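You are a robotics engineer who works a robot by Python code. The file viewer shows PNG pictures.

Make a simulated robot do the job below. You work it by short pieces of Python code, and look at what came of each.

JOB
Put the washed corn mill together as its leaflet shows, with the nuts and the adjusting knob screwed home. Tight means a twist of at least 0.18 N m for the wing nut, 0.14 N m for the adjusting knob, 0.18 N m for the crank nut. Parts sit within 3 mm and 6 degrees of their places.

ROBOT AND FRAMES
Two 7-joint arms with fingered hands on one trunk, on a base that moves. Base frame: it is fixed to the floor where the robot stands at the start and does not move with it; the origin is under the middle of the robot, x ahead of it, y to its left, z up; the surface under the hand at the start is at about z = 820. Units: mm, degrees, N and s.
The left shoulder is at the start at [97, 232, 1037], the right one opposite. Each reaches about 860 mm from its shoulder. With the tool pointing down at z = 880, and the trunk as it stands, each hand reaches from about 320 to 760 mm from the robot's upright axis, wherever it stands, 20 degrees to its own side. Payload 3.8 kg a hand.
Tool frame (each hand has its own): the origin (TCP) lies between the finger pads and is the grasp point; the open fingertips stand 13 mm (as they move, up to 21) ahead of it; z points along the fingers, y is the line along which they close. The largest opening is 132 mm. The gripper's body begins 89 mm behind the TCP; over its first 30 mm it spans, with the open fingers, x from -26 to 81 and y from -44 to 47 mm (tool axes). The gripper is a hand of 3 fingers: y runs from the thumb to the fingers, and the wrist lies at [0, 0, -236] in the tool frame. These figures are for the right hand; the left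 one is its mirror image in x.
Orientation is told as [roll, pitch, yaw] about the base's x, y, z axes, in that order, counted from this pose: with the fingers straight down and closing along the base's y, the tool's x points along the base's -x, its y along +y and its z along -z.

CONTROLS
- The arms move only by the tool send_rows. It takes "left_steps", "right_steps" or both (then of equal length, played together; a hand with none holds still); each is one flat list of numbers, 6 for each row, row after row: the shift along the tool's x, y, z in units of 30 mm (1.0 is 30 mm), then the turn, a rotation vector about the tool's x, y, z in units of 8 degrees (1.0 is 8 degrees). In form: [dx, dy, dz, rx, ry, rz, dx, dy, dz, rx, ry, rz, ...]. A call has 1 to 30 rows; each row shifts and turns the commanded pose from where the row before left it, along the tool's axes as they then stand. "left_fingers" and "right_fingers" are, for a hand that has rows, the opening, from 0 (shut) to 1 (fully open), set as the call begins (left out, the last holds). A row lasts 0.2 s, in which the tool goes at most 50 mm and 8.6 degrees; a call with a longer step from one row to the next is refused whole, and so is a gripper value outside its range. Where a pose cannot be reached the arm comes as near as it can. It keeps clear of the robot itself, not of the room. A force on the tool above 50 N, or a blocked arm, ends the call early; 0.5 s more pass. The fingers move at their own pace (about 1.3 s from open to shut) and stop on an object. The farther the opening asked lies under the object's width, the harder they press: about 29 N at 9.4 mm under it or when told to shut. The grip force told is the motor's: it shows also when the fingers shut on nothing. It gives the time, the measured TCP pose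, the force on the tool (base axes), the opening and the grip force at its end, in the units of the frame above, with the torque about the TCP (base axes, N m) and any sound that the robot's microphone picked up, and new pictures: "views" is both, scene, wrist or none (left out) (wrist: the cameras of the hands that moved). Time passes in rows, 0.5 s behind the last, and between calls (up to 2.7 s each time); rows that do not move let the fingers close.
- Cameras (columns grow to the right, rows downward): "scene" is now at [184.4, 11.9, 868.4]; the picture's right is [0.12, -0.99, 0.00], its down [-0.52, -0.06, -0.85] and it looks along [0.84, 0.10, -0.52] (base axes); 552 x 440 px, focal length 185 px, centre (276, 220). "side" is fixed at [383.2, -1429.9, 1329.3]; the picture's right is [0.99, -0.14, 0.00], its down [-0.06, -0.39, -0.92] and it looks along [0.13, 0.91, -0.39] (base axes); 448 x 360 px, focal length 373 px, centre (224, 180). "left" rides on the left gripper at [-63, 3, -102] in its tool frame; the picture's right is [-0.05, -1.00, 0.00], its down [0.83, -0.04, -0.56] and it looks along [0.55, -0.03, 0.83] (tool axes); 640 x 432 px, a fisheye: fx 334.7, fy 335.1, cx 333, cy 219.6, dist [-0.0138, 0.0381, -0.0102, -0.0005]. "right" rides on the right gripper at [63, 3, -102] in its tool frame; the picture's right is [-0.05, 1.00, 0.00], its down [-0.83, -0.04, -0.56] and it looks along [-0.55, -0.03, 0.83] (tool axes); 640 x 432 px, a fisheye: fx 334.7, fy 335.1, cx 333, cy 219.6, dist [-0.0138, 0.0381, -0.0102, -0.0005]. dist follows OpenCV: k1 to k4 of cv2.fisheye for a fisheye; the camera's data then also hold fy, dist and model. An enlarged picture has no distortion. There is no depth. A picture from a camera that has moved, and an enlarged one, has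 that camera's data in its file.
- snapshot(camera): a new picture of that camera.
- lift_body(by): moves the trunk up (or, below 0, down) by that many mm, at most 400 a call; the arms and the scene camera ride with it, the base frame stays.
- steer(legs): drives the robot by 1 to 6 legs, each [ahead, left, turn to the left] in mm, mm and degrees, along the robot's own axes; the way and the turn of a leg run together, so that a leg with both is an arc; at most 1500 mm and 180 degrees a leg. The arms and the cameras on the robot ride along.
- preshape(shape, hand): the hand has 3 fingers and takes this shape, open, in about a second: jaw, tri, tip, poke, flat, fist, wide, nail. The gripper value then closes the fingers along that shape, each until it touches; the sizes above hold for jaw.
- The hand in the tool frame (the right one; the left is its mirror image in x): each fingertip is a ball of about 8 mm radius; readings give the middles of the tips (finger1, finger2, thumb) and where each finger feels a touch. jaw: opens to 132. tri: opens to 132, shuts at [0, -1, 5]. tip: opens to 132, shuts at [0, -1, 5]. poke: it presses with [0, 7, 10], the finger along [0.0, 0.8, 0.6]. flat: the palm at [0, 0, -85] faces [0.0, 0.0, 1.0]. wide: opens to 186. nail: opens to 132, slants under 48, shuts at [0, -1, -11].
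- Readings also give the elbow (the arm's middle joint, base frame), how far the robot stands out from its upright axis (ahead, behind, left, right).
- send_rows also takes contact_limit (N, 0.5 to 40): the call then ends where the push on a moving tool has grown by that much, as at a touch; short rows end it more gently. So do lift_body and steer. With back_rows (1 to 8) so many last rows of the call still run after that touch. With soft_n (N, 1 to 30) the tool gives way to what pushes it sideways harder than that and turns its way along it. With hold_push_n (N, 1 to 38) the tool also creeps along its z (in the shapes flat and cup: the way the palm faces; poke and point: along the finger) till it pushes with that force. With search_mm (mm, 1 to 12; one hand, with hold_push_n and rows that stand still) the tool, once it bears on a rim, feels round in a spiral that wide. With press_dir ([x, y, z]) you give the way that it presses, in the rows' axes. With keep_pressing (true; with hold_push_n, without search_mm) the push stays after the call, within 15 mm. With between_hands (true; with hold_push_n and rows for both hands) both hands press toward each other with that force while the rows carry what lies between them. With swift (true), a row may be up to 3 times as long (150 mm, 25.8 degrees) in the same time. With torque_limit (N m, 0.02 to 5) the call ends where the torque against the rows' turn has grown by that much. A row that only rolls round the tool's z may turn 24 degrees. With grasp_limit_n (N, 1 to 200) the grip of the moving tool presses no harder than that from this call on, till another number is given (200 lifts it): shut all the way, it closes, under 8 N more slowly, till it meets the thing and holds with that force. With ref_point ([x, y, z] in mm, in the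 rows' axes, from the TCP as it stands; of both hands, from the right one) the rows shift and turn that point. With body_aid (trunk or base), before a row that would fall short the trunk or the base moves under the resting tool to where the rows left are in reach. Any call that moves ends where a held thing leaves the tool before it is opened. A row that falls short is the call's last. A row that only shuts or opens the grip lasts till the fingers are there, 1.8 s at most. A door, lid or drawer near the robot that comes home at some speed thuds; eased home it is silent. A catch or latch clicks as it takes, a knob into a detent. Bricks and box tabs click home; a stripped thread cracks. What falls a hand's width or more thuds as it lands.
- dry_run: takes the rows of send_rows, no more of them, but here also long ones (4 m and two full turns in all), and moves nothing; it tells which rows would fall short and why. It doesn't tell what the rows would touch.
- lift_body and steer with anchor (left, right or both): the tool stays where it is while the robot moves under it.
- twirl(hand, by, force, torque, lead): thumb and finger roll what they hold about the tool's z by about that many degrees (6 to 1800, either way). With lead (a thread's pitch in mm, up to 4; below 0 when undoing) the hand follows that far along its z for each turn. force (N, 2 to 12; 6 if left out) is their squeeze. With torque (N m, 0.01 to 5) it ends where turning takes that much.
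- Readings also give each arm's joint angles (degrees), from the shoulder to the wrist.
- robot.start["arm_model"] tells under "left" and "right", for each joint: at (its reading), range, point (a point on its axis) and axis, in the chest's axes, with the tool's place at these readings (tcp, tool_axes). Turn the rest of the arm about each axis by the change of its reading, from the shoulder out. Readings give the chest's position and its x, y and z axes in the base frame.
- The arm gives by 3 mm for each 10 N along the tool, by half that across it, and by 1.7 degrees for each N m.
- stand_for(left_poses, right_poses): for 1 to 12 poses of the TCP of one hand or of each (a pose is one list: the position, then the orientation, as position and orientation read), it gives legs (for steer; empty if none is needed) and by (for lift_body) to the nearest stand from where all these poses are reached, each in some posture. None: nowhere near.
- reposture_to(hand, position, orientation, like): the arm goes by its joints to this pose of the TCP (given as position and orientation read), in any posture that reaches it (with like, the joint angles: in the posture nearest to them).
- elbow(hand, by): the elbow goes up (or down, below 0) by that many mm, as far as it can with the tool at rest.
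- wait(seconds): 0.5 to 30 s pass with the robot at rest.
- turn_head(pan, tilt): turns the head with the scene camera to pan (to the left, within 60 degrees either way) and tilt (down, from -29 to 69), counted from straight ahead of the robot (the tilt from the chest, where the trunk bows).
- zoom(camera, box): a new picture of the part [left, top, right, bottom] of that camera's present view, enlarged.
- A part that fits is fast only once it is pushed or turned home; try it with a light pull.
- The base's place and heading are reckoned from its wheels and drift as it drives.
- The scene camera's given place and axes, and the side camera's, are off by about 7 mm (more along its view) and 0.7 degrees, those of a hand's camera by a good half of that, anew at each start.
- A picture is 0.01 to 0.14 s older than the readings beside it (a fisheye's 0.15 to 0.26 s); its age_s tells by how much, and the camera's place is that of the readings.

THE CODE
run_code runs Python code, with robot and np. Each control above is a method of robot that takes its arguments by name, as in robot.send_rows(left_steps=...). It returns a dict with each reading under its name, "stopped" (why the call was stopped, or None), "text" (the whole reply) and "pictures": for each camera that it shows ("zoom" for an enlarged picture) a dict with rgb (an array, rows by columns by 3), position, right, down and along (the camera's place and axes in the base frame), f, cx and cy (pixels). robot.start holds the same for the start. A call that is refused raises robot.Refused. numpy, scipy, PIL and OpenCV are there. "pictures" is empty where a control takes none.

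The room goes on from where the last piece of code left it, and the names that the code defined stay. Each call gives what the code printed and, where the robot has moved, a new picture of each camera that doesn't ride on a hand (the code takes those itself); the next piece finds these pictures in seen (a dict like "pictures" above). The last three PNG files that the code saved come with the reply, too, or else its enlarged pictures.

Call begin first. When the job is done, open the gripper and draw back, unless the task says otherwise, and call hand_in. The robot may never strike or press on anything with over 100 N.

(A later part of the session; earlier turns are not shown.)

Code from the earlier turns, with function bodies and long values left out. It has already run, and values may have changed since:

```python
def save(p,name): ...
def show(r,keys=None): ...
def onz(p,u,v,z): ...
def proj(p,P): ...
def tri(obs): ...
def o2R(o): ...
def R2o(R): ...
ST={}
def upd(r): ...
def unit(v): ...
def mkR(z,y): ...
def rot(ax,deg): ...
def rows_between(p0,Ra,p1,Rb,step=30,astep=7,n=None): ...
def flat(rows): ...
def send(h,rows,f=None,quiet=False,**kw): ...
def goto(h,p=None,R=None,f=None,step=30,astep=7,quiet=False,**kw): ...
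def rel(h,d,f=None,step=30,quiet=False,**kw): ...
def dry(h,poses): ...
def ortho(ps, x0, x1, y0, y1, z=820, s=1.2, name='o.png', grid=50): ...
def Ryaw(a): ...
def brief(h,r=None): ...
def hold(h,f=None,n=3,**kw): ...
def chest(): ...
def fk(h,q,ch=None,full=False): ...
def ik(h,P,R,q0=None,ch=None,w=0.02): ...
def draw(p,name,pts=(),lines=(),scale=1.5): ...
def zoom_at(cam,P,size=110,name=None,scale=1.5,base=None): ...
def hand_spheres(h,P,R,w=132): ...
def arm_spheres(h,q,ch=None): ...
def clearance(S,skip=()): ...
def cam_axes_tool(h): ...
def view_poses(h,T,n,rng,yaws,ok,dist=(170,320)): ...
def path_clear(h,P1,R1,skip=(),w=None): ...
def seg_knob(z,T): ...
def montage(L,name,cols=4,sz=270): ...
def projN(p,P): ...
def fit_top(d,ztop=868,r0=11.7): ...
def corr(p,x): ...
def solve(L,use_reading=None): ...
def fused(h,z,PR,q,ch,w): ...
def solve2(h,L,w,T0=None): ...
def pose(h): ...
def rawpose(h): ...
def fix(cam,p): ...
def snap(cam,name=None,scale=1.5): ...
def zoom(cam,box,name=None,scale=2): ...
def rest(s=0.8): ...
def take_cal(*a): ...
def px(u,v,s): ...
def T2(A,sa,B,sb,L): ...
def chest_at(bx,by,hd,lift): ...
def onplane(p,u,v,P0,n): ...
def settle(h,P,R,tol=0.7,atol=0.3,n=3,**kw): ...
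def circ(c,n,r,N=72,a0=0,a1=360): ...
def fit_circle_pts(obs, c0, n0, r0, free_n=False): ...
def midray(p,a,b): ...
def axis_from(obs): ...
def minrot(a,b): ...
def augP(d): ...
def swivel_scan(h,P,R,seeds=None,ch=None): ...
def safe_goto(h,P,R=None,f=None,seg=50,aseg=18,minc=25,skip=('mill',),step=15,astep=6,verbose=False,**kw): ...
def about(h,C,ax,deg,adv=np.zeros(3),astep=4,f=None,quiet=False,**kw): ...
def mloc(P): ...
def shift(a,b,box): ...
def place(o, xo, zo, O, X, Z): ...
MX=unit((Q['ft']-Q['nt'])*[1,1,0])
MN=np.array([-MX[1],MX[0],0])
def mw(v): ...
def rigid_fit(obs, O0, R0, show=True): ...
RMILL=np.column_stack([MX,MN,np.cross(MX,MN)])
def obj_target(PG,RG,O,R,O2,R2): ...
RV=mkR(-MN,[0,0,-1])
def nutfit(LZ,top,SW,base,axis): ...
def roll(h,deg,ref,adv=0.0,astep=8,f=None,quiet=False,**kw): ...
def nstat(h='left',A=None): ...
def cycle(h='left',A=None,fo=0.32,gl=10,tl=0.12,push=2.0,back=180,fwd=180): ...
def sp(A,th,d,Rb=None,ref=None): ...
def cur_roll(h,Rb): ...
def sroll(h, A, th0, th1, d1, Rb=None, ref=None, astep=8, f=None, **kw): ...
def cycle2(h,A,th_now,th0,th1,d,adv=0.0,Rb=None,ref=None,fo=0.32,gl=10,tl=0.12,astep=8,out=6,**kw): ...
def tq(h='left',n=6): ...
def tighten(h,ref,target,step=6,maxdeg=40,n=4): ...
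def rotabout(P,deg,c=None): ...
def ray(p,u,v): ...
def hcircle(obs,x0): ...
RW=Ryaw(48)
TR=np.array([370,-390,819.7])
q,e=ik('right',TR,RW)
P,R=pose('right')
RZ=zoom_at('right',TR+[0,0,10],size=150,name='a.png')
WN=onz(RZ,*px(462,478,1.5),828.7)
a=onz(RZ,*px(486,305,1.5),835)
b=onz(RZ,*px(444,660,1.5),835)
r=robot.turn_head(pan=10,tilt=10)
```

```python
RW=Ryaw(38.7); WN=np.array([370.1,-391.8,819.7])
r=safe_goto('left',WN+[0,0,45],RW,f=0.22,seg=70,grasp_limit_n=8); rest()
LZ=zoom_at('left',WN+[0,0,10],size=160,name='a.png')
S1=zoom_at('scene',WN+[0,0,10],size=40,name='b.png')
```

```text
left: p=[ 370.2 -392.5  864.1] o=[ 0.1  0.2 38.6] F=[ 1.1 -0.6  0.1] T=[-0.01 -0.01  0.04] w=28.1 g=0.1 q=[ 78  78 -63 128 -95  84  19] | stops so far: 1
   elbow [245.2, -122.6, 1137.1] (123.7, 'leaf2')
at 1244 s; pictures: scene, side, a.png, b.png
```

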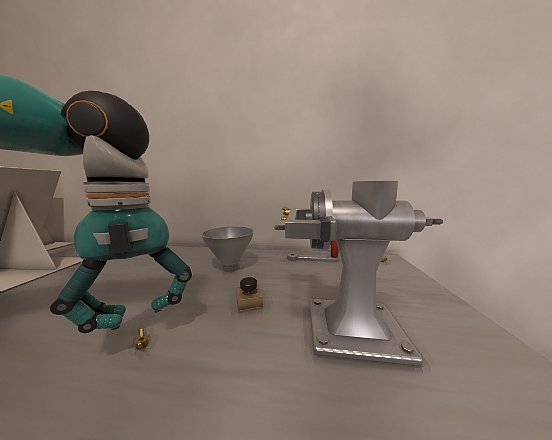

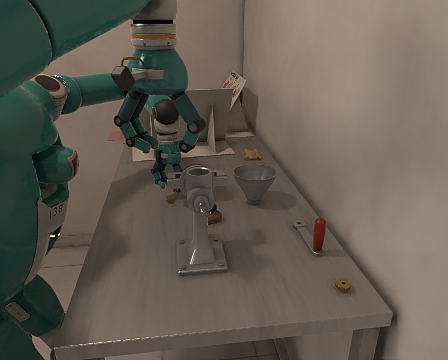

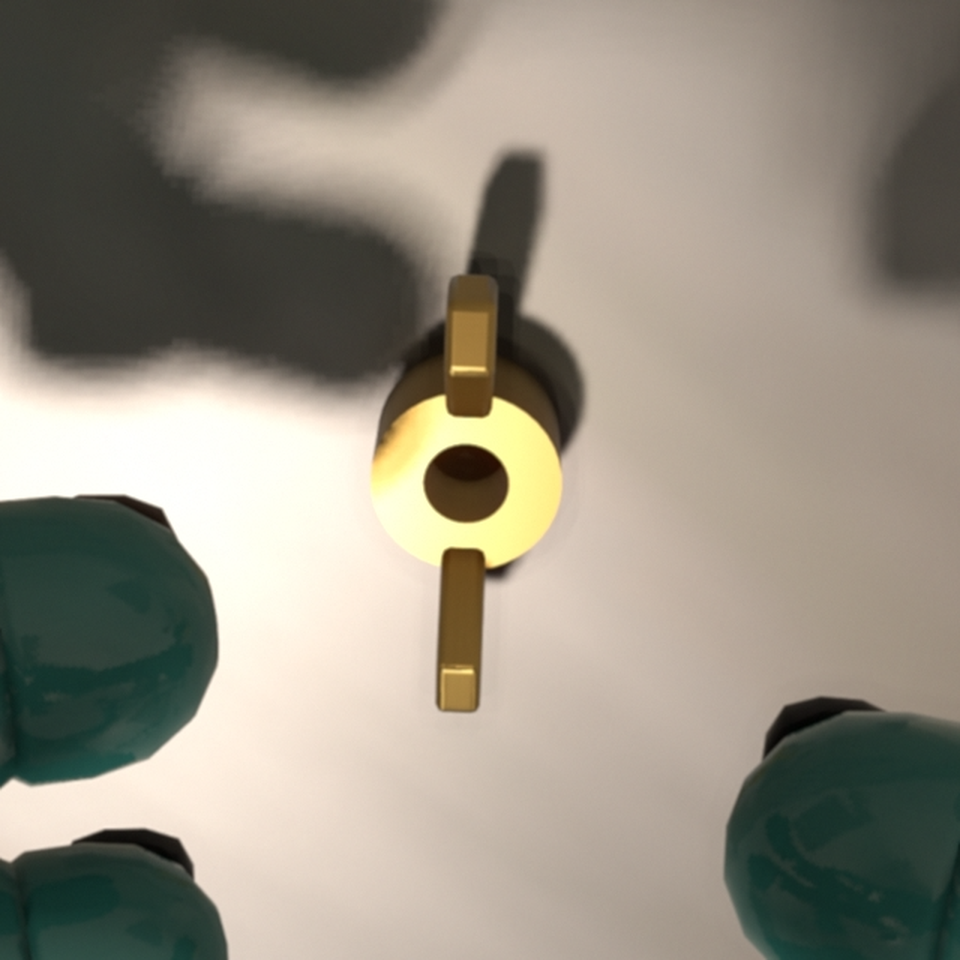

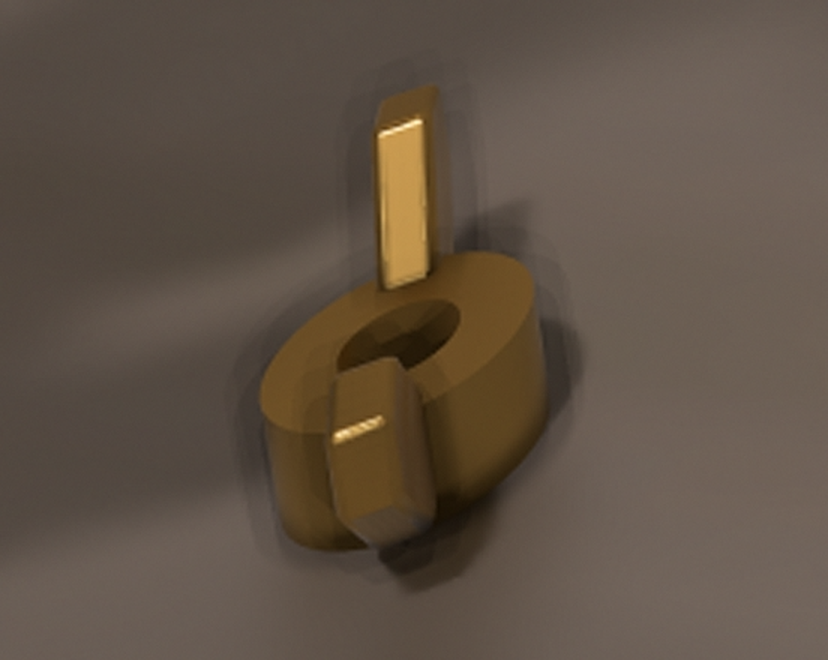

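```python
T2(LZ,1.5,S1,1.5,{'hole':((466,483),(398,338))})
WN=onz(LZ,*px(466,483,1.5),828.6); WN[2]=819.7; print(WN)
PT=WN-RW@np.array([1.2,1.3,0])
r=goto('left',PT+[0,0,12],RW,step=6,contact_limit=4); settle('left',PT+[0,0,12],RW,tol=0.6)
r=rel('left',[0,0,-10.5],step=2,contact_limit=3)
r=hold('left',n=8,hold_push_n=3); rest(); print(pose('left')[0]-PT)
r=hold('left',f=0.0,n=8,hold_push_n=3,grasp_limit_n=8); rest(); print(pose('left')[0]-PT)
P,R=pose('left'); LZ=zoom_at('left',P+R@[1.2,1.3,-10.7],size=220,name='a.png')
r=rel('left',[0,0,24],step=6)
r=safe_goto('left',np.array([380,-430,985.]),Ryaw(0),seg=60,aseg=18)
r=safe_goto('left',mw([-58,110,0]),RV,seg=50,aseg=18)
r=goto('left',mw([-58,80,0]),RV,step=10,contact_limit=4); rest()
LZ=zoom_at('left',mw([-58,75,0]),size=220,name='b.png')
SW=zoom_at('scene',mw([-58,62,0]),size=60,name='c.png')
```

```text
hole [ 369.85 -390.49  828.53] [0.01, 0.01]
[ 369.88 -390.48  819.7 ]
left: p=[ 371.6 -392.5  833.9] o=[-0.1 -0.3 39.1] F=[0.2 0.2 1. ] T=[ 0.01 -0.01 -0.03] w=28.1 g=0.0 q=[  74   76  -65  127 -100   81   20] | stops so far: 1
err [ 0.78 -0.24 -0.53] [ 0.12 -0.24  0.28]
left: p=[ 371.6 -391.1  820.4] o=[-0.1 -0.3 39. ] F=[0.6 0.  0.5] T=[0.01 0.03 0.05] w=28.1 g=0.0 q=[  73   75  -66  126 -102   80   20] | stops so far: 1
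left: p=[ 372.  -391.4  817.2] o=[-0.1 -0.3 39. ] F=[-0.6  0.4  2.6] T=[-0.01  0.05 -0.03] w=29.1 g=0.1 q=[  73   75  -66  126 -102   80   20] | left_touch: [[-8.4, 17.8, -3.0], [12.4, 17.8, -2.5], [0.5, -22.6, -3.6]] | stops so far: 1
[ 0.54 -0.71 -1.92]
left: p=[ 370.9 -391.7  816.9] o=[-0.1 -0.2 39.2] F=[-0.8  0.6  3.4] T=[ 0.01 -0.02  0.03] w=5.8 g=7.8 q=[  72   75  -66  126 -103   80   20] | left_touch: [[-10.5, 5.3, -9.1], [10.2, 7.1, -9.2], [0.6, -6.6, -11.7]] | stops so far: 1
[-0.06 -0.32 -2.69]
left: p=[ 371.2 -390.7  839. ] o=[-0.1 -0.2 39. ] F=[ 0.9 -0.1  0.2] T=[0.   0.   0.02] w=5.5 g=7.8 q=[ 74  76 -64 127 -99  82  20] | left_touch: [[-9.9, 2.9, -10.5], [10.4, 4.3, -10.7], [0.4, -5.9, -11.8]] | stops so far: 1
left: p=[ 380.8 -428.7  984.2] o=[-0.1  0.1  0. ] F=[-0.6  0.6 -0.6] T=[-0.01 -0.01  0.  ] w=5.5 g=8.3 q=[ 92  74 -56 125 -79  97 -15] | left_touch: [[-10.0, 3.4, -11.0], [10.8, 3.8, -10.8], [1.5, -5.8, -12.4]] | stops so far: 1
   elbow [272.2, -154.9, 1181.2] (164.7, 'leaf2')
left: p=[ 377.9 -524.5  991.3] o=[-90.4   0.    1.2] F=[0.2 0.  0.3] T=[-0.02 -0.03  0.02] w=5.4 g=8.5 q=[ 30  67 -23 117 -26  44 -89] | left_touch: [[-10.7, 2.5, -11.5], [9.7, 3.8, -11.2], [0.3, -6.3, -12.7]] | stops so far: 1
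   elbow [144.7, -98.6, 996.6] (86.8, 'leaf')
left: p=[ 380.6 -556.7  990.1] o=[-89.8   0.    0.7] F=[-0.2 -0.6 -0.2] T=[-0.02  0.   -0.02] w=4.9 g=5.8 q=[ 36  65 -28 118 -30  40 -86] | left_touch: [[-8.6, 3.1, -11.4], [9.6, 4.5, -10.0], [0.9, -7.1, -12.6]] | stops so far: 1
at 1266 s; pictures: scene, side, a.png, b.png, c.png
```

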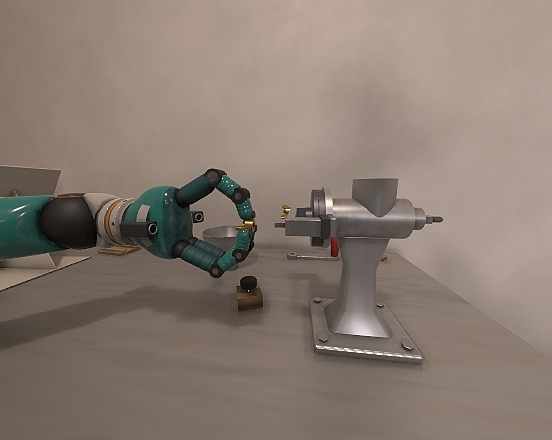

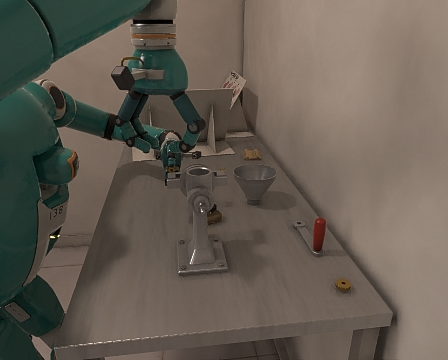

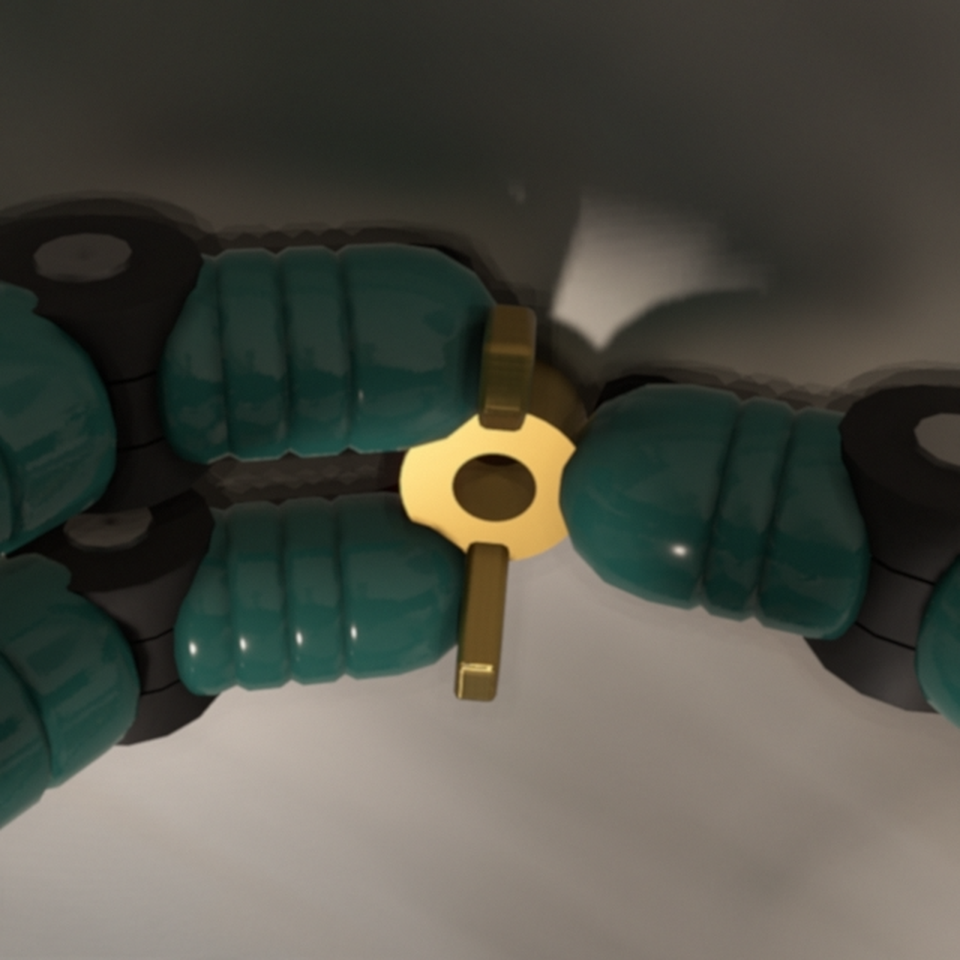

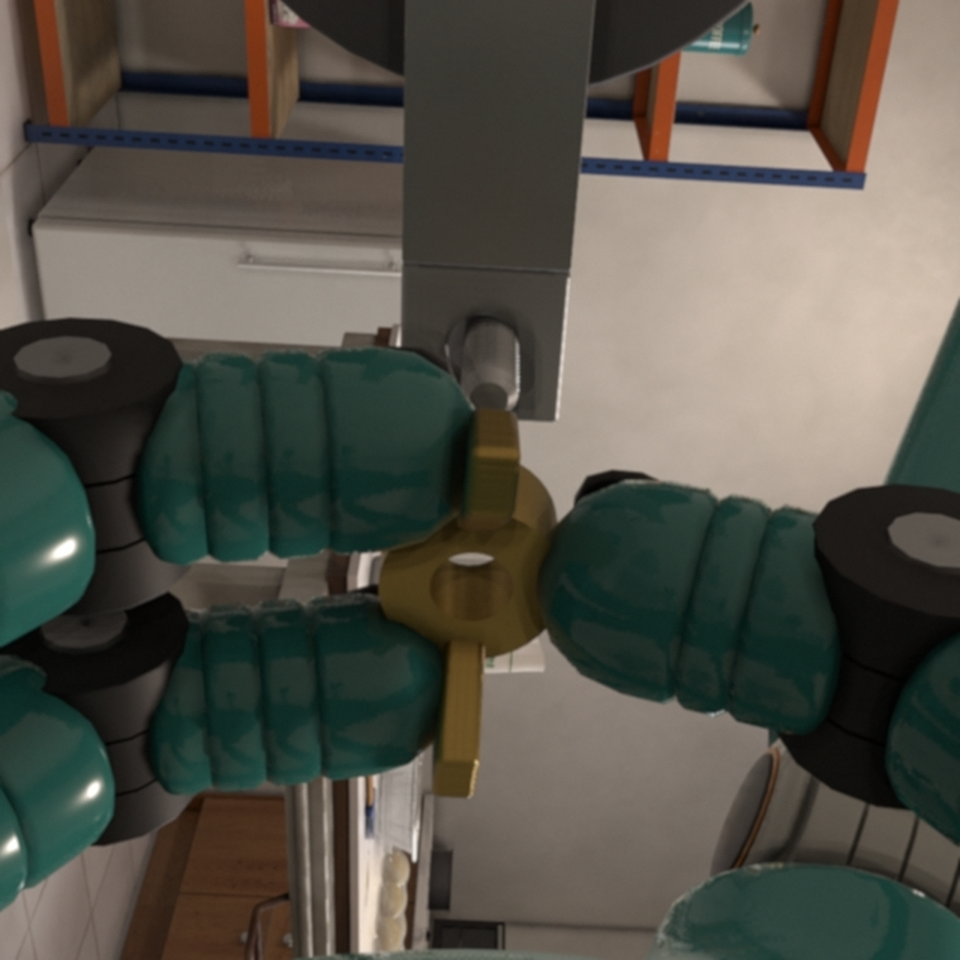

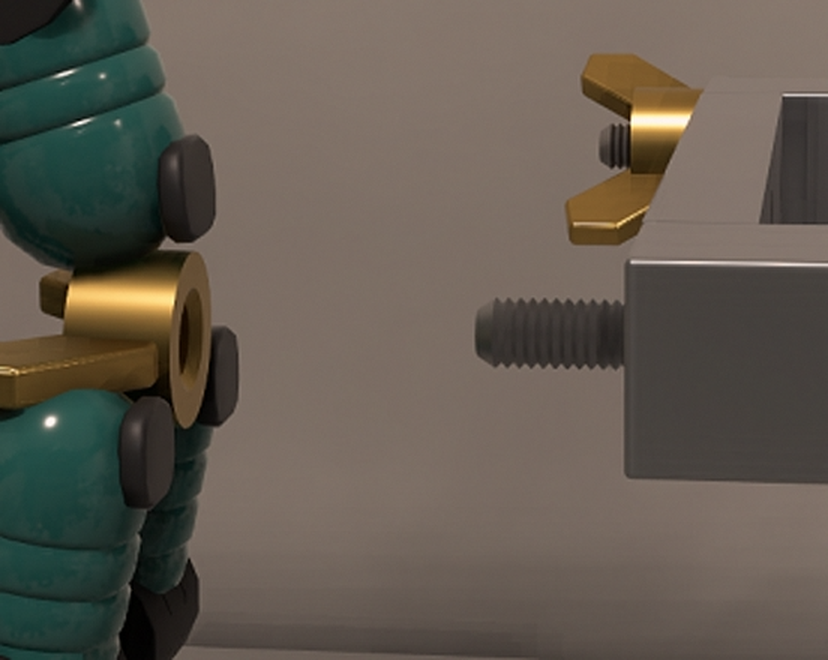

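```python
obs=[(LZ,1.5,(-49,37.5,-9),(403,264)),(LZ,1.5,(-49,37.5,9),(570,270)),(LZ,1.5,(-67,37.5,9),(557,420)),(LZ,1.5,(-58,50.9,0.5),(491,403)),
(SW,1.5,(-67,37.5,9),(626,261)),(SW,1.5,(-67,37.5,-9),(627,477)),(SW,1.5,(-49,37.5,9),(642,222)),(SW,1.5,(67,37.5,9),(710,77)),(SW,1.5,(-58,50.9,0.5),(480,331)),(SW,1.5,(58,50.9,0.5),(601,147))]
OB,RBr=rigid_fit(obs,mw([0,8,0]),RMILL); print('bridge',OB,mloc(OB))
T2(LZ,1.5,SW,1.5,{'tip':((491,403),(480,331))}); TIP=OB+RBr@[-58,50.9,0.5]; print(TIP)
PG,RG=pose('left')
NB=nutfit(LZ,(472,587),SW,(190,339),RG[:,2]); NT=RG.T@(NB-PG); print('nut base',NB,'tool',NT)
Pt=TIP+MN*3-RV@NT
r=goto('left',Pt,RV,step=4,contact_limit=4); settle('left',Pt,RV,tol=0.4); rest()
LZ=zoom_at('left',TIP+MN*3,size=180,name='a.png')
SW=zoom_at('scene',TIP+MN*0,size=40,name='b.png')
PG,RG=pose('left'); print(PG-Pt)
```

```text
rms mm 0.21 max 0.44 rotvec deg [ 1.27  0.11 -0.26]
bridge [ 438.51 -627.43  988.2 ] [-0.7  6.  -1.7]
tip [ 379.37 -577.87  990.22] [0.05, 0.05]
[ 379.84 -577.33  989.92]
res [-0.22  0.06  0.05 -0.22]
nut base [ 379.54 -553.15  989.11] tool [ 1.    0.63 -1.79]
left: p=[ 381.8 -575.6  990.9] o=[-89.7   0.    0.9] F=[-0.4  0.  -0.4] T=[0.01 0.   0.  ] w=5.3 g=7.6 q=[ 39  63 -32 118 -31  37 -86] | left_touch: [[-10.7, 2.8, -11.3], [10.2, 3.2, -9.8], [0.9, -7.2, -12.1]] | stops so far: 1
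err [ 0.42  0.31 -0.79] [ 0.2  -0.02  0.34]
[ 0.42  0.28 -0.79]
at 1271 s; pictures: scene, side, a.png, b.png
```

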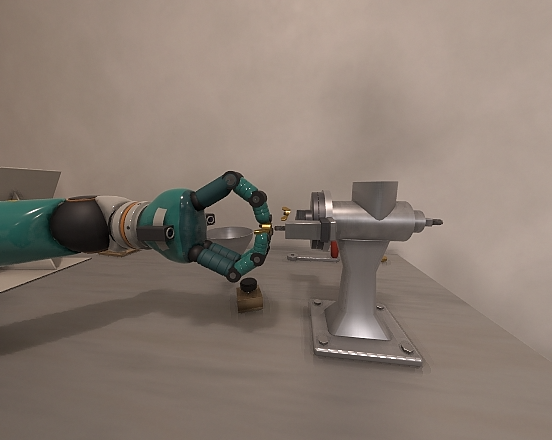

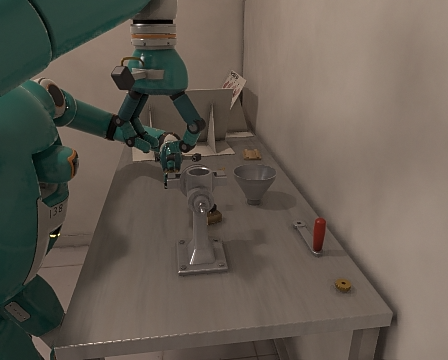

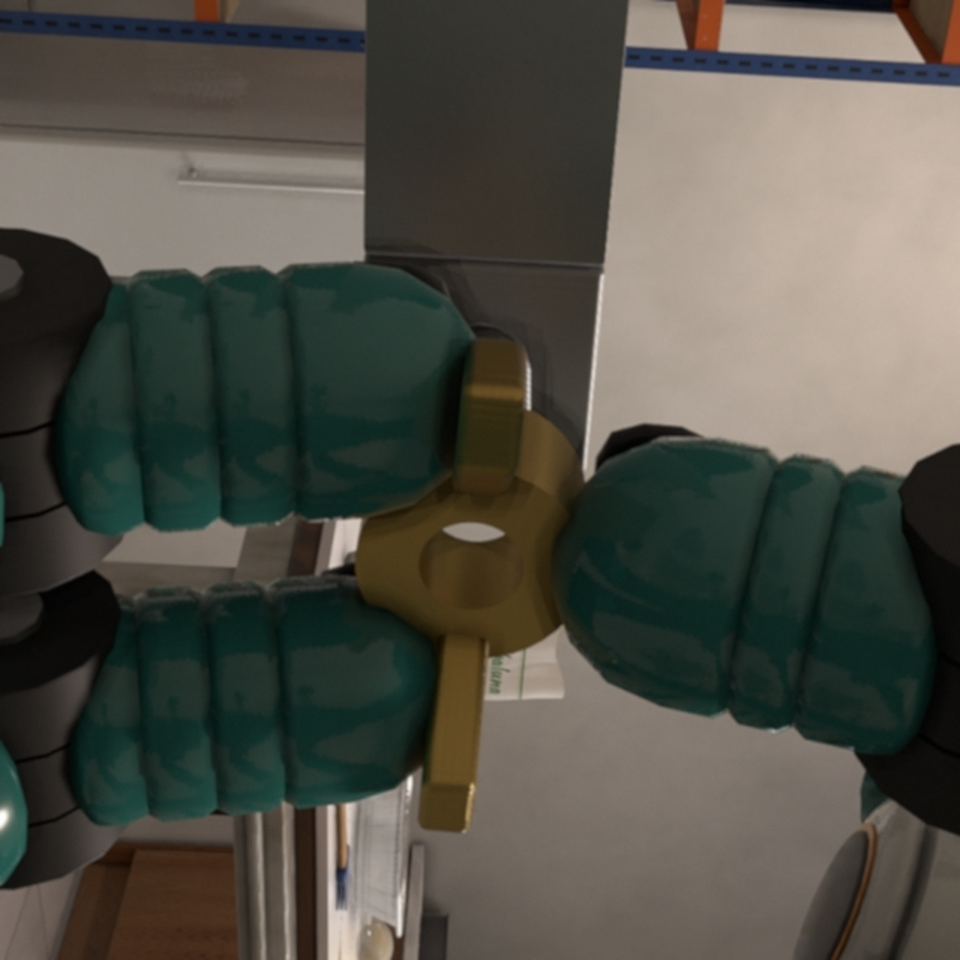

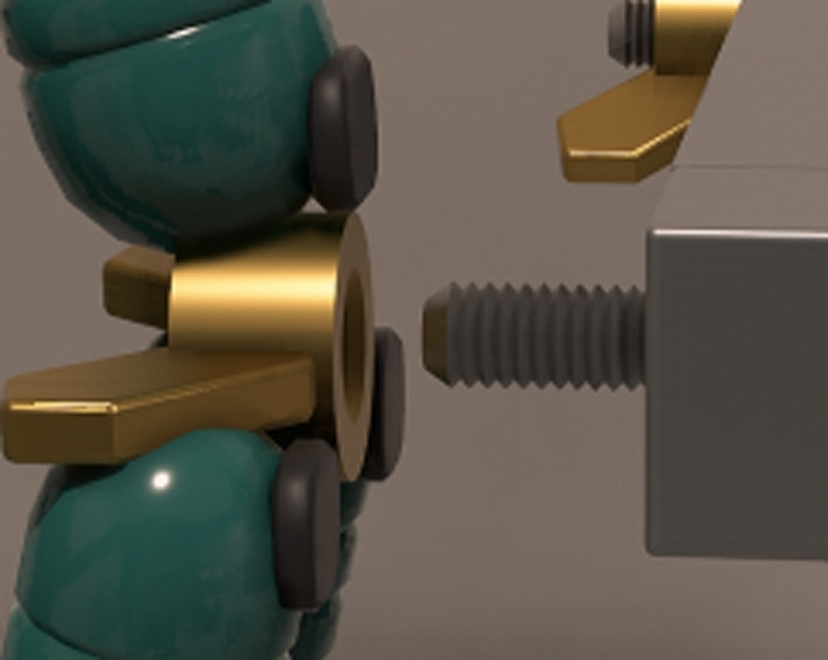

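```python
obs=[(LZ,1.5,(-49,37.5,-9),(365,254)),(LZ,1.5,(-49,37.5,9),(604,265)),
(SW,1.5,(-67,37.5,9),(648,230)),(SW,1.5,(-67,37.5,-9),(647,554)),(SW,1.5,(-49,37.5,9),(673,167)),(SW,1.5,(-58,50.9,0.5),(428,334)),(SW,1.5,(58,50.9,0.5),(611,33))]
OB,RBr=rigid_fit(obs,mw([0,8,0]),RMILL); TIP=OB+RBr@[-58,50.9,0.5]
NB=nutfit(LZ,(471,565),SW,(354,346),RG[:,2]); d=RMILL.T@(NB-TIP); print('tip',TIP,'diff',d,'tool',RG.T@(NB-PG))
r=rel('left',-MX*np.clip(d[0],-1,1)+np.array([0,0,0.8])); rest()
P0=pose('left')[0]
r=rel('left',-MN*12,step=1,contact_limit=3); rest(); print(ST['left_mean force'],RMILL.T@(pose('left')[0]-P0))
for i in range(3):
    r=hold('left',n=8,hold_push_n=3,quiet=True); rest()
    print(r['left_mean force'],RMILL.T@(pose('left')[0]-P0), r.get('heard'))
SW=zoom_at('scene',TIP+MN*0,size=40,name='b.png')
LZ=zoom_at('left',TIP-MN*3,size=180,name='a.png')
```

```text
rms mm 0.17 max 0.35 rotvec deg [ 0.35 -0.08 -0.33]
res [-0.09  0.02  0.02 -0.09]
tip [ 380.39 -577.24  989.71] diff [-0.78  3.67 -0.33] tool [ 1.65  0.38 -2.28]
left: p=[ 380.3 -576.9  991.8] o=[-89.8   0.    1.4] F=[-0.8 -0.3 -0.3] T=[-0.01  0.03  0.02] w=5.3 g=8.6 q=[ 38  63 -32 119 -31  36 -85] | left_touch: [[-9.6, 2.4, -11.1], [9.0, 3.9, -10.2], [0.7, -6.8, -12.1]] | stops so far: 1
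left: p=[ 379.8 -587.7  992.2] o=[-89.8   0.    1.4] F=[-0.1  0.9 -0.8] T=[-0.01  0.01  0.01] w=5.3 g=8.5 q=[ 40  62 -34 119 -32  34 -84] | left_touch: [[-9.5, 3.3, -10.7], [9.9, 4.1, -10.7], [1.3, -6.7, -12.5]] | stops so far: 1
[0.5, -0.1, -0.52] [  0.29 -11.53   0.32]
[0.59, 2.32, -0.16] [  1.01 -13.03  -0.65] None
[0.99, 3.18, -0.2] [  1.01 -13.07  -0.68] None
[0.93, 2.83, -0.38] [  1.01 -13.07  -0.68] None
at 1283 s; pictures: scene, side, b.png, a.png
```

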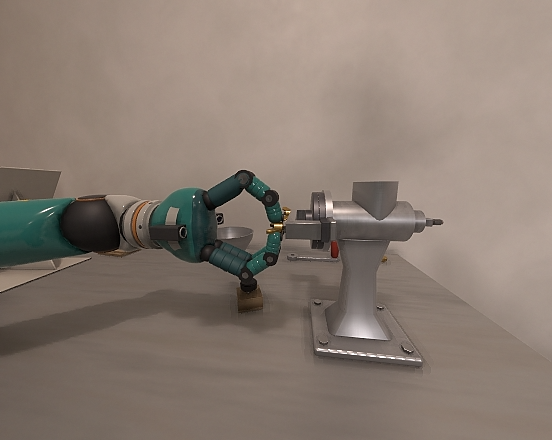

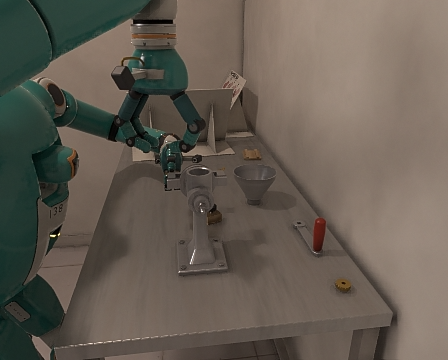

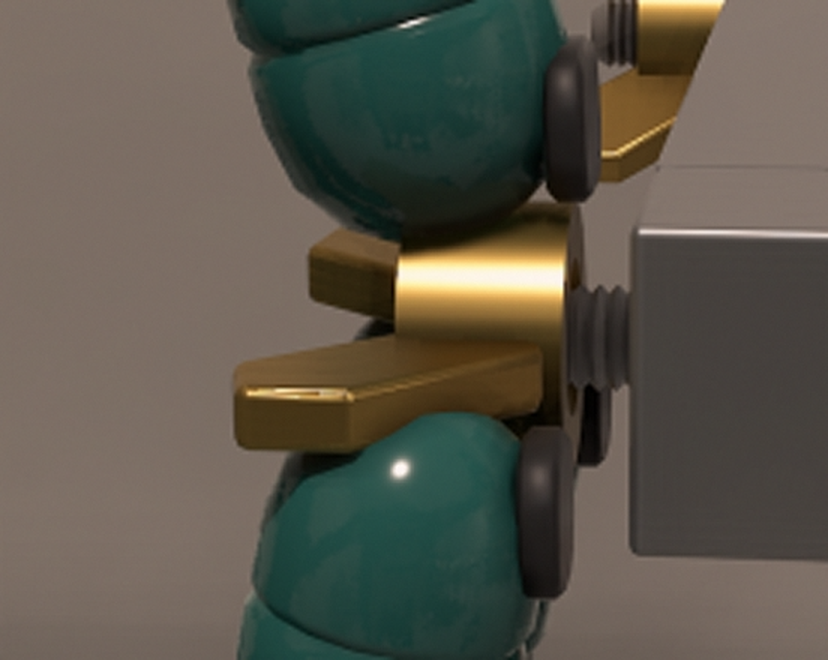

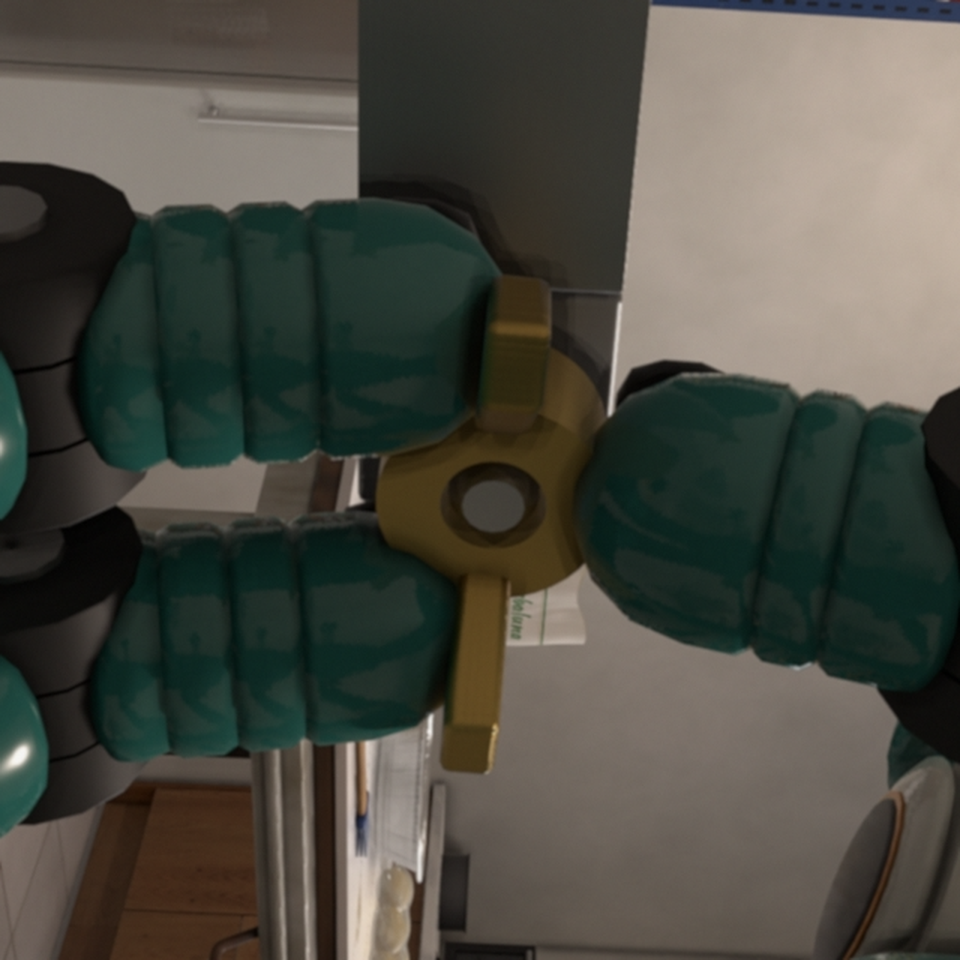

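```python
AX=np.array([380.1,-577.3,989.85]); REF=[1.2,1.0,0]
nstat(A=AX)
print(robot.dry_run(left_steps=[0,0,0,0,0,2.5]*4)['text'][:200])
r=roll('left',80,REF,hold_push_n=2.5,torque_limit=0.15); rest(); nstat(A=AX)
c=80
r,c=cycle2('left',AX,c,-100,80,-12.0,adv=0.0,gl=10,hold_push_n=2)
for i in range(2):
    if r['stopped'] or c is None: break
    r,c=cycle2('left',AX,c,-100,80,-12.3,adv=0.4,gl=12)
hold('left',f=0.32,n=4,quiet=True); rel('left',MN*7,step=3,quiet=True); rest(0.5)
r=sroll('left',AX,80,0,-5.3); rest(); nstat(A=AX)
SW=zoom_at('scene',TIP-MN*3,size=40,name='b.png')
```

```text
roll -0.1 tcp-axis (X,n,z) [  1.85 -12.05   0.73] F tool [-0.79  0.32 -2.73] Tz 0.001
every row is in reach
left fingertips at the last pose, as now bent (base frame): [[390.0, -579.0, 1001.0], [387.0, -578.0, 977.0], [367.0, -579.0, 993.0]]
left: p=[ 379.2 -589.6  989.8] o=[-90.6 -80.2   1.8] F=[ 2.2  1.5 -2.6] T=[-0.01  0.03 -0.01] w=5.8 g=7.6 q=[  31   47  -18  119  -56   47 -145] | left_touch: [[-12.2, 3.1, -11.0], [8.8, 4.0, -9.5], [1.4, -6.3, -12.0]] | stops so far: 1
roll 80.2 tcp-axis (X,n,z) [ -0.21 -12.77   0.68] F tool [ 2.52  2.32 -1.81] Tz -0.030
err [-0.36 -0.91  0.99] [-0.07  0.03 -0.23]
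 grip w 3.5 [[-10.5, 2.0, -10.9], [9.2, 3.9, -9.0], [1.5, -7.3, -12.5]]
roll -100.0 tcp-axis (X,n,z) [  0.47 -12.9    0.08] F tool [0.69 0.88 0.74] Tz -0.010
roll 80.4 tcp-axis (X,n,z) [  0.52 -13.78   0.8 ] F tool [ 1.71 -0.3  -2.64] Tz -0.010
err [-0.02  0.24 -0.54] [ 0.38 -0.02  0.1 ]
 grip w 6.2 [[-10.0, 1.6, -10.8], [7.1, 6.3, -3.6], [2.2, -6.5, -11.6]]
roll -100.0 tcp-axis (X,n,z) [  0.38 -12.86  -1.48] F tool [-0.25  2.68 -0.34] Tz -0.020
roll 80.1 tcp-axis (X,n,z) [  0.22 -12.51   2.28] F tool [ 0.57 -0.74  0.9 ] Tz -0.020
err [ 0.81  0.35 -0.19] [-0.08 -0.06 -0.11]
 grip w 5.0 [[-10.1, 2.9, -9.9], [8.7, 5.6, -7.4], [2.1, -6.3, -10.1]]
roll -99.9 tcp-axis (X,n,z) [  0.83 -11.81  -0.48] F tool [0.66 2.51 0.21] Tz -0.041
roll 80.3 tcp-axis (X,n,z) [  0.29 -11.99   1.64] F tool [ 0.83 -2.83  0.51] Tz -0.019
roll 0.1 tcp-axis (X,n,z) [ 1.76 -5.9   0.53] F tool [0.05 0.19 0.05] Tz 0.000
at 1357 s; pictures: scene, side, b.png
```

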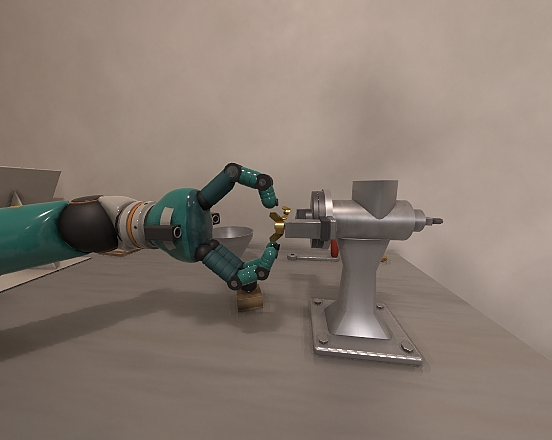

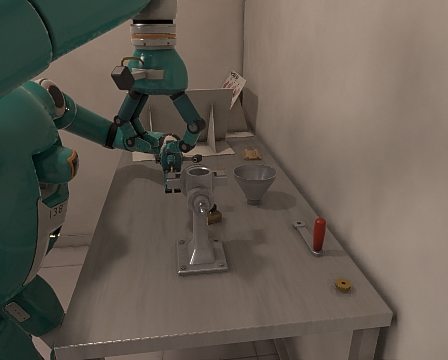

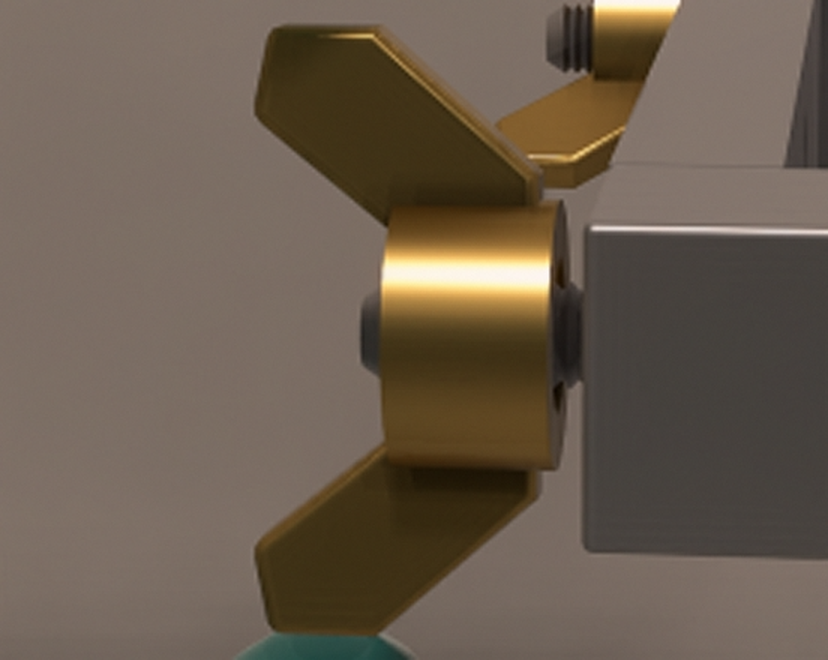

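```python
c=0; first=True
for i in range(3):
    r,c=cycle2('left',AX,c,-98,82,-12.4,adv=0.2,gl=14,out=0 if first else 6); first=False
    if r['stopped'] or c is None: break
print(c)
if not r['stopped']:
    r,c=cycle2('left',AX,c,-98,50,-12.6,adv=0.0,gl=200,astep=5,tl=0.16)
    print(c,tq())
LZ=zoom_at('left',TIP-MN*3,size=180,name='a.png')
SW=zoom_at('scene',TIP-MN*3,size=40,name='b.png')
```

```text
err [ 0.13 -0.11  0.36] [ 0.17 -0.18  0.03]
 grip w 4.3 [[-10.3, 2.0, -10.8], [7.7, 4.0, -6.1], [2.4, -7.0, -12.4]]
roll -98.4 tcp-axis (X,n,z) [  0.46 -12.54  -0.87] F tool [ 0.8  -0.07 -0.65] Tz -0.040
roll 82.5 tcp-axis (X,n,z) [  0.05 -12.72   1.86] F tool [-0.34  2.54  0.18] Tz -0.049
err [-1.46 -0.19  0.08] [-0.1   0.01 -0.1 ]
 grip w 4.7 [[-10.1, 0.3, -10.6], [7.5, 5.0, -5.0], [1.8, -8.2, -9.6]]
roll -98.2 tcp-axis (X,n,z) [ -0.36 -12.23  -1.18] F tool [ 1.23 -0.6  -0.08] Tz -0.041
roll 81.9 tcp-axis (X,n,z) [  0.8  -12.15   1.7 ] F tool [-0.08 -0.64  0.22] Tz -0.010
err [-0.08 -0.69  0.58] [ 0.01  0.21 -0.42]
 grip w 3.8 [[-9.3, 1.8, -9.1], [9.4, 4.4, -6.9], [2.2, -6.7, -8.4]]
roll -98.2 tcp-axis (X,n,z) [  0.14 -12.92  -0.23] F tool [ 0.22  0.66 -0.44] Tz 0.010
roll 82.5 tcp-axis (X,n,z) [ -0.85 -12.52   1.17] F tool [-4.37  1.52  0.13] Tz -0.039
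82.46634398603703
err [-0.03 -0.4   0.37] [-0.21  0.24 -0.19]
 grip w 3.0 [[-7.8, 0.2, -5.8], [7.9, 5.4, -4.9], [2.4, -7.4, -6.7]]
roll -98.2 tcp-axis (X,n,z) [  0.9  -12.6   -0.89] F tool [ 1.22 -1.15 -0.85] Tz -0.010
roll 50.5 tcp-axis (X,n,z) [  1.51 -12.9    2.06] F tool [-6.84  3.13 -0.07] Tz -0.039
50.458924276365224 (np.float64(-0.005), np.float64(0.023))
at 1440 s; pictures: scene, side, a.png, b.png
```

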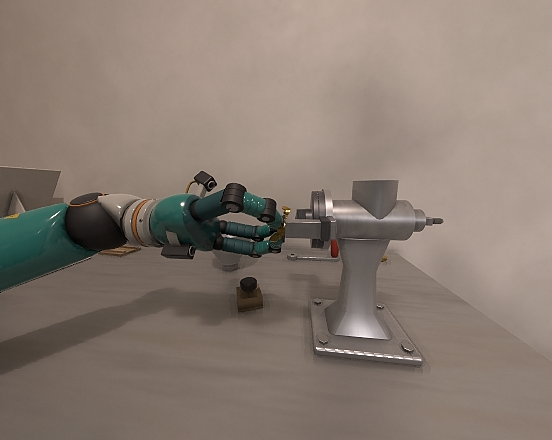

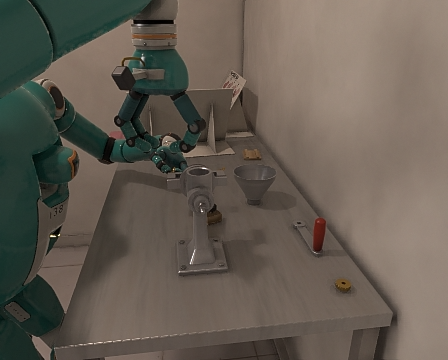

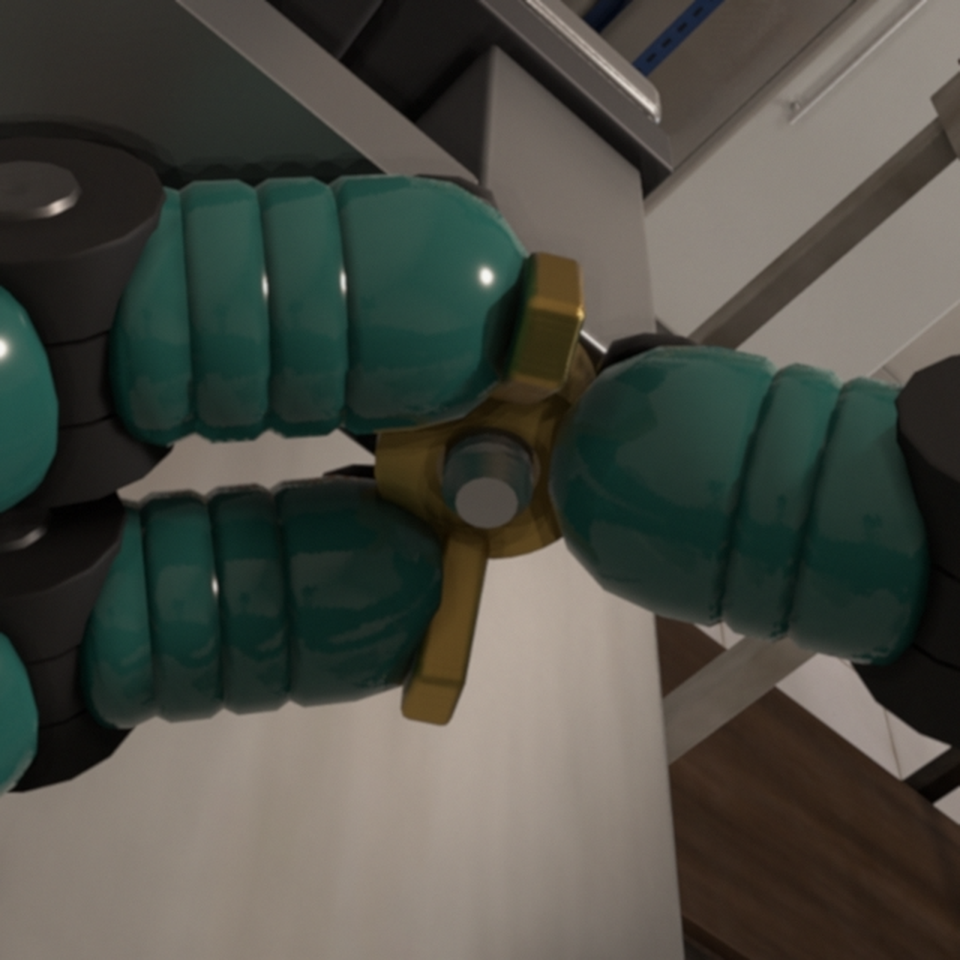

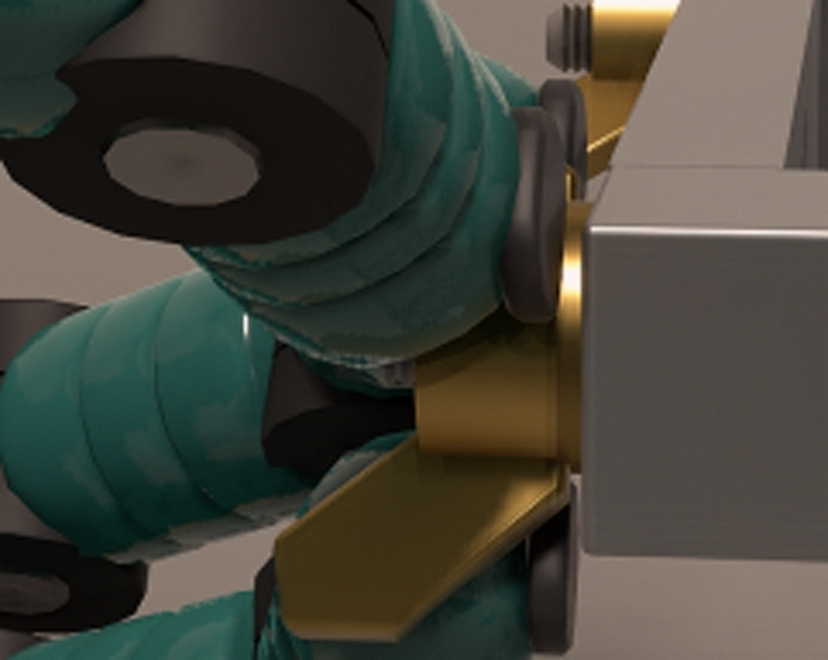

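```python
nut=58
for i in range(3):
    th0=nut-180
    while th0<-150: th0+=180
    r,c=cycle2('left',AX,c,th0,th0+145,-12.6,adv=0.0,gl=200,astep=5,tl=0.17)
    print(c,tq())
    if r['stopped']: break
    nut=c
LZ=zoom_at('left',TIP-MN*3,size=180,name='a.png')
```

```text
err [-0.67  0.22  0.41] [-0.13 -0.17  0.24]
 grip w 1.9 [[-8.8, 1.9, -6.6], [8.5, 4.3, -4.3], [1.6, -7.2, -4.7]]
roll -122.1 tcp-axis (X,n,z) [ -0.39 -11.65  -1.03] F tool [ 1.21  1.41 -2.22] Tz -0.021
roll 23.3 tcp-axis (X,n,z) [  0.85 -12.19   1.52] F tool [ 3.11  0.29 -2.24] Tz -0.091
23.326579470115348 (np.float64(-0.048), np.float64(0.014))
err [ 0.79  0.69 -0.45] [-0.01  0.06  0.04]
 grip w 2.8 [[-8.3, 1.1, -7.4], [8.2, 4.0, -4.9], [2.4, -6.5, -4.8]]
roll 23.2 tcp-axis (X,n,z) [  1.52 -11.74   0.59] F tool [ 0.87 -0.45 -1.03] Tz -0.080
roll 112.8 tcp-axis (X,n,z) [ -0.6  -10.77   0.93] F tool [ 1.29  3.01 -1.04] Tz -0.099
  STOP stopped in row 20 (left hand): the arm was blocked; the commanded pose is now the measured one
112.77593885820545 (np.float64(-0.081), np.float64(0.023))
at 1487 s; pictures: scene, side, a.png
```

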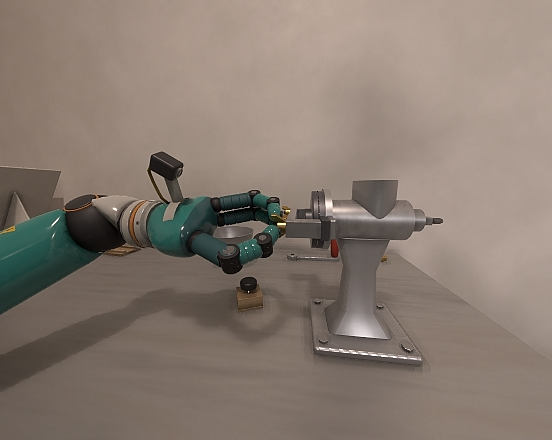

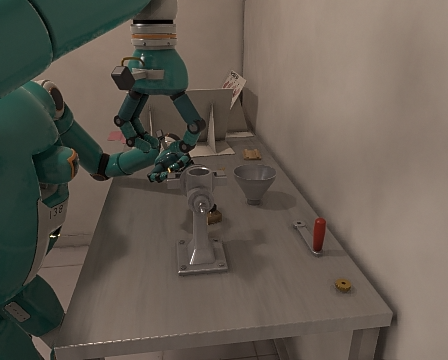

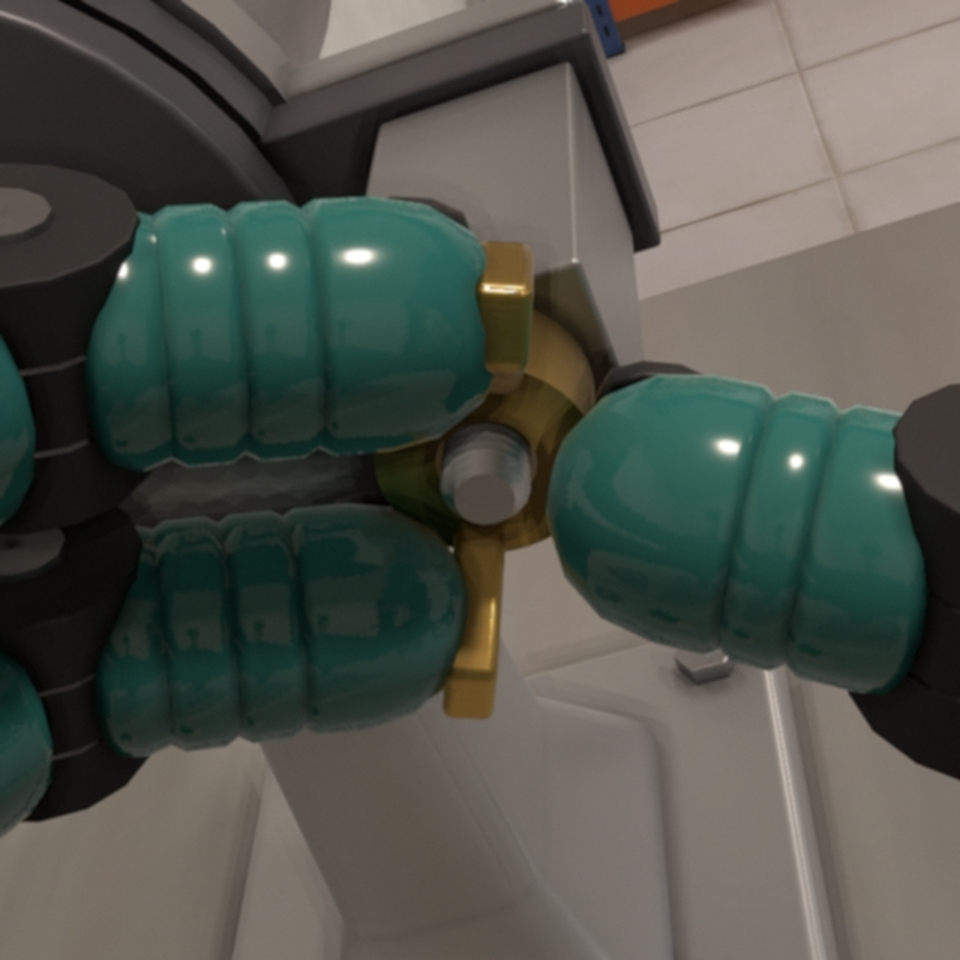

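```python
print(ST['left_joint angles'],ST['left_elbow'],ST["left joints allow a turn about the tool's z of"], ST['stops so far'])
q=np.array(ST['left_joint angles']); print(clearance(arm_spheres('left',q),skip=('mill',)))
S=zoom_at('side',np.array(ST['left_elbow']),size=120,name='a.png',scale=2)
```

```text
[29.0, 36.7, -8.7, 118.3, -66.2, 57.7, -171.1] [140.3, -204.7, 880.5] [0.0, -360.0] 2
(6.2, 'table')
at 1487 s; pictures: a.png
```

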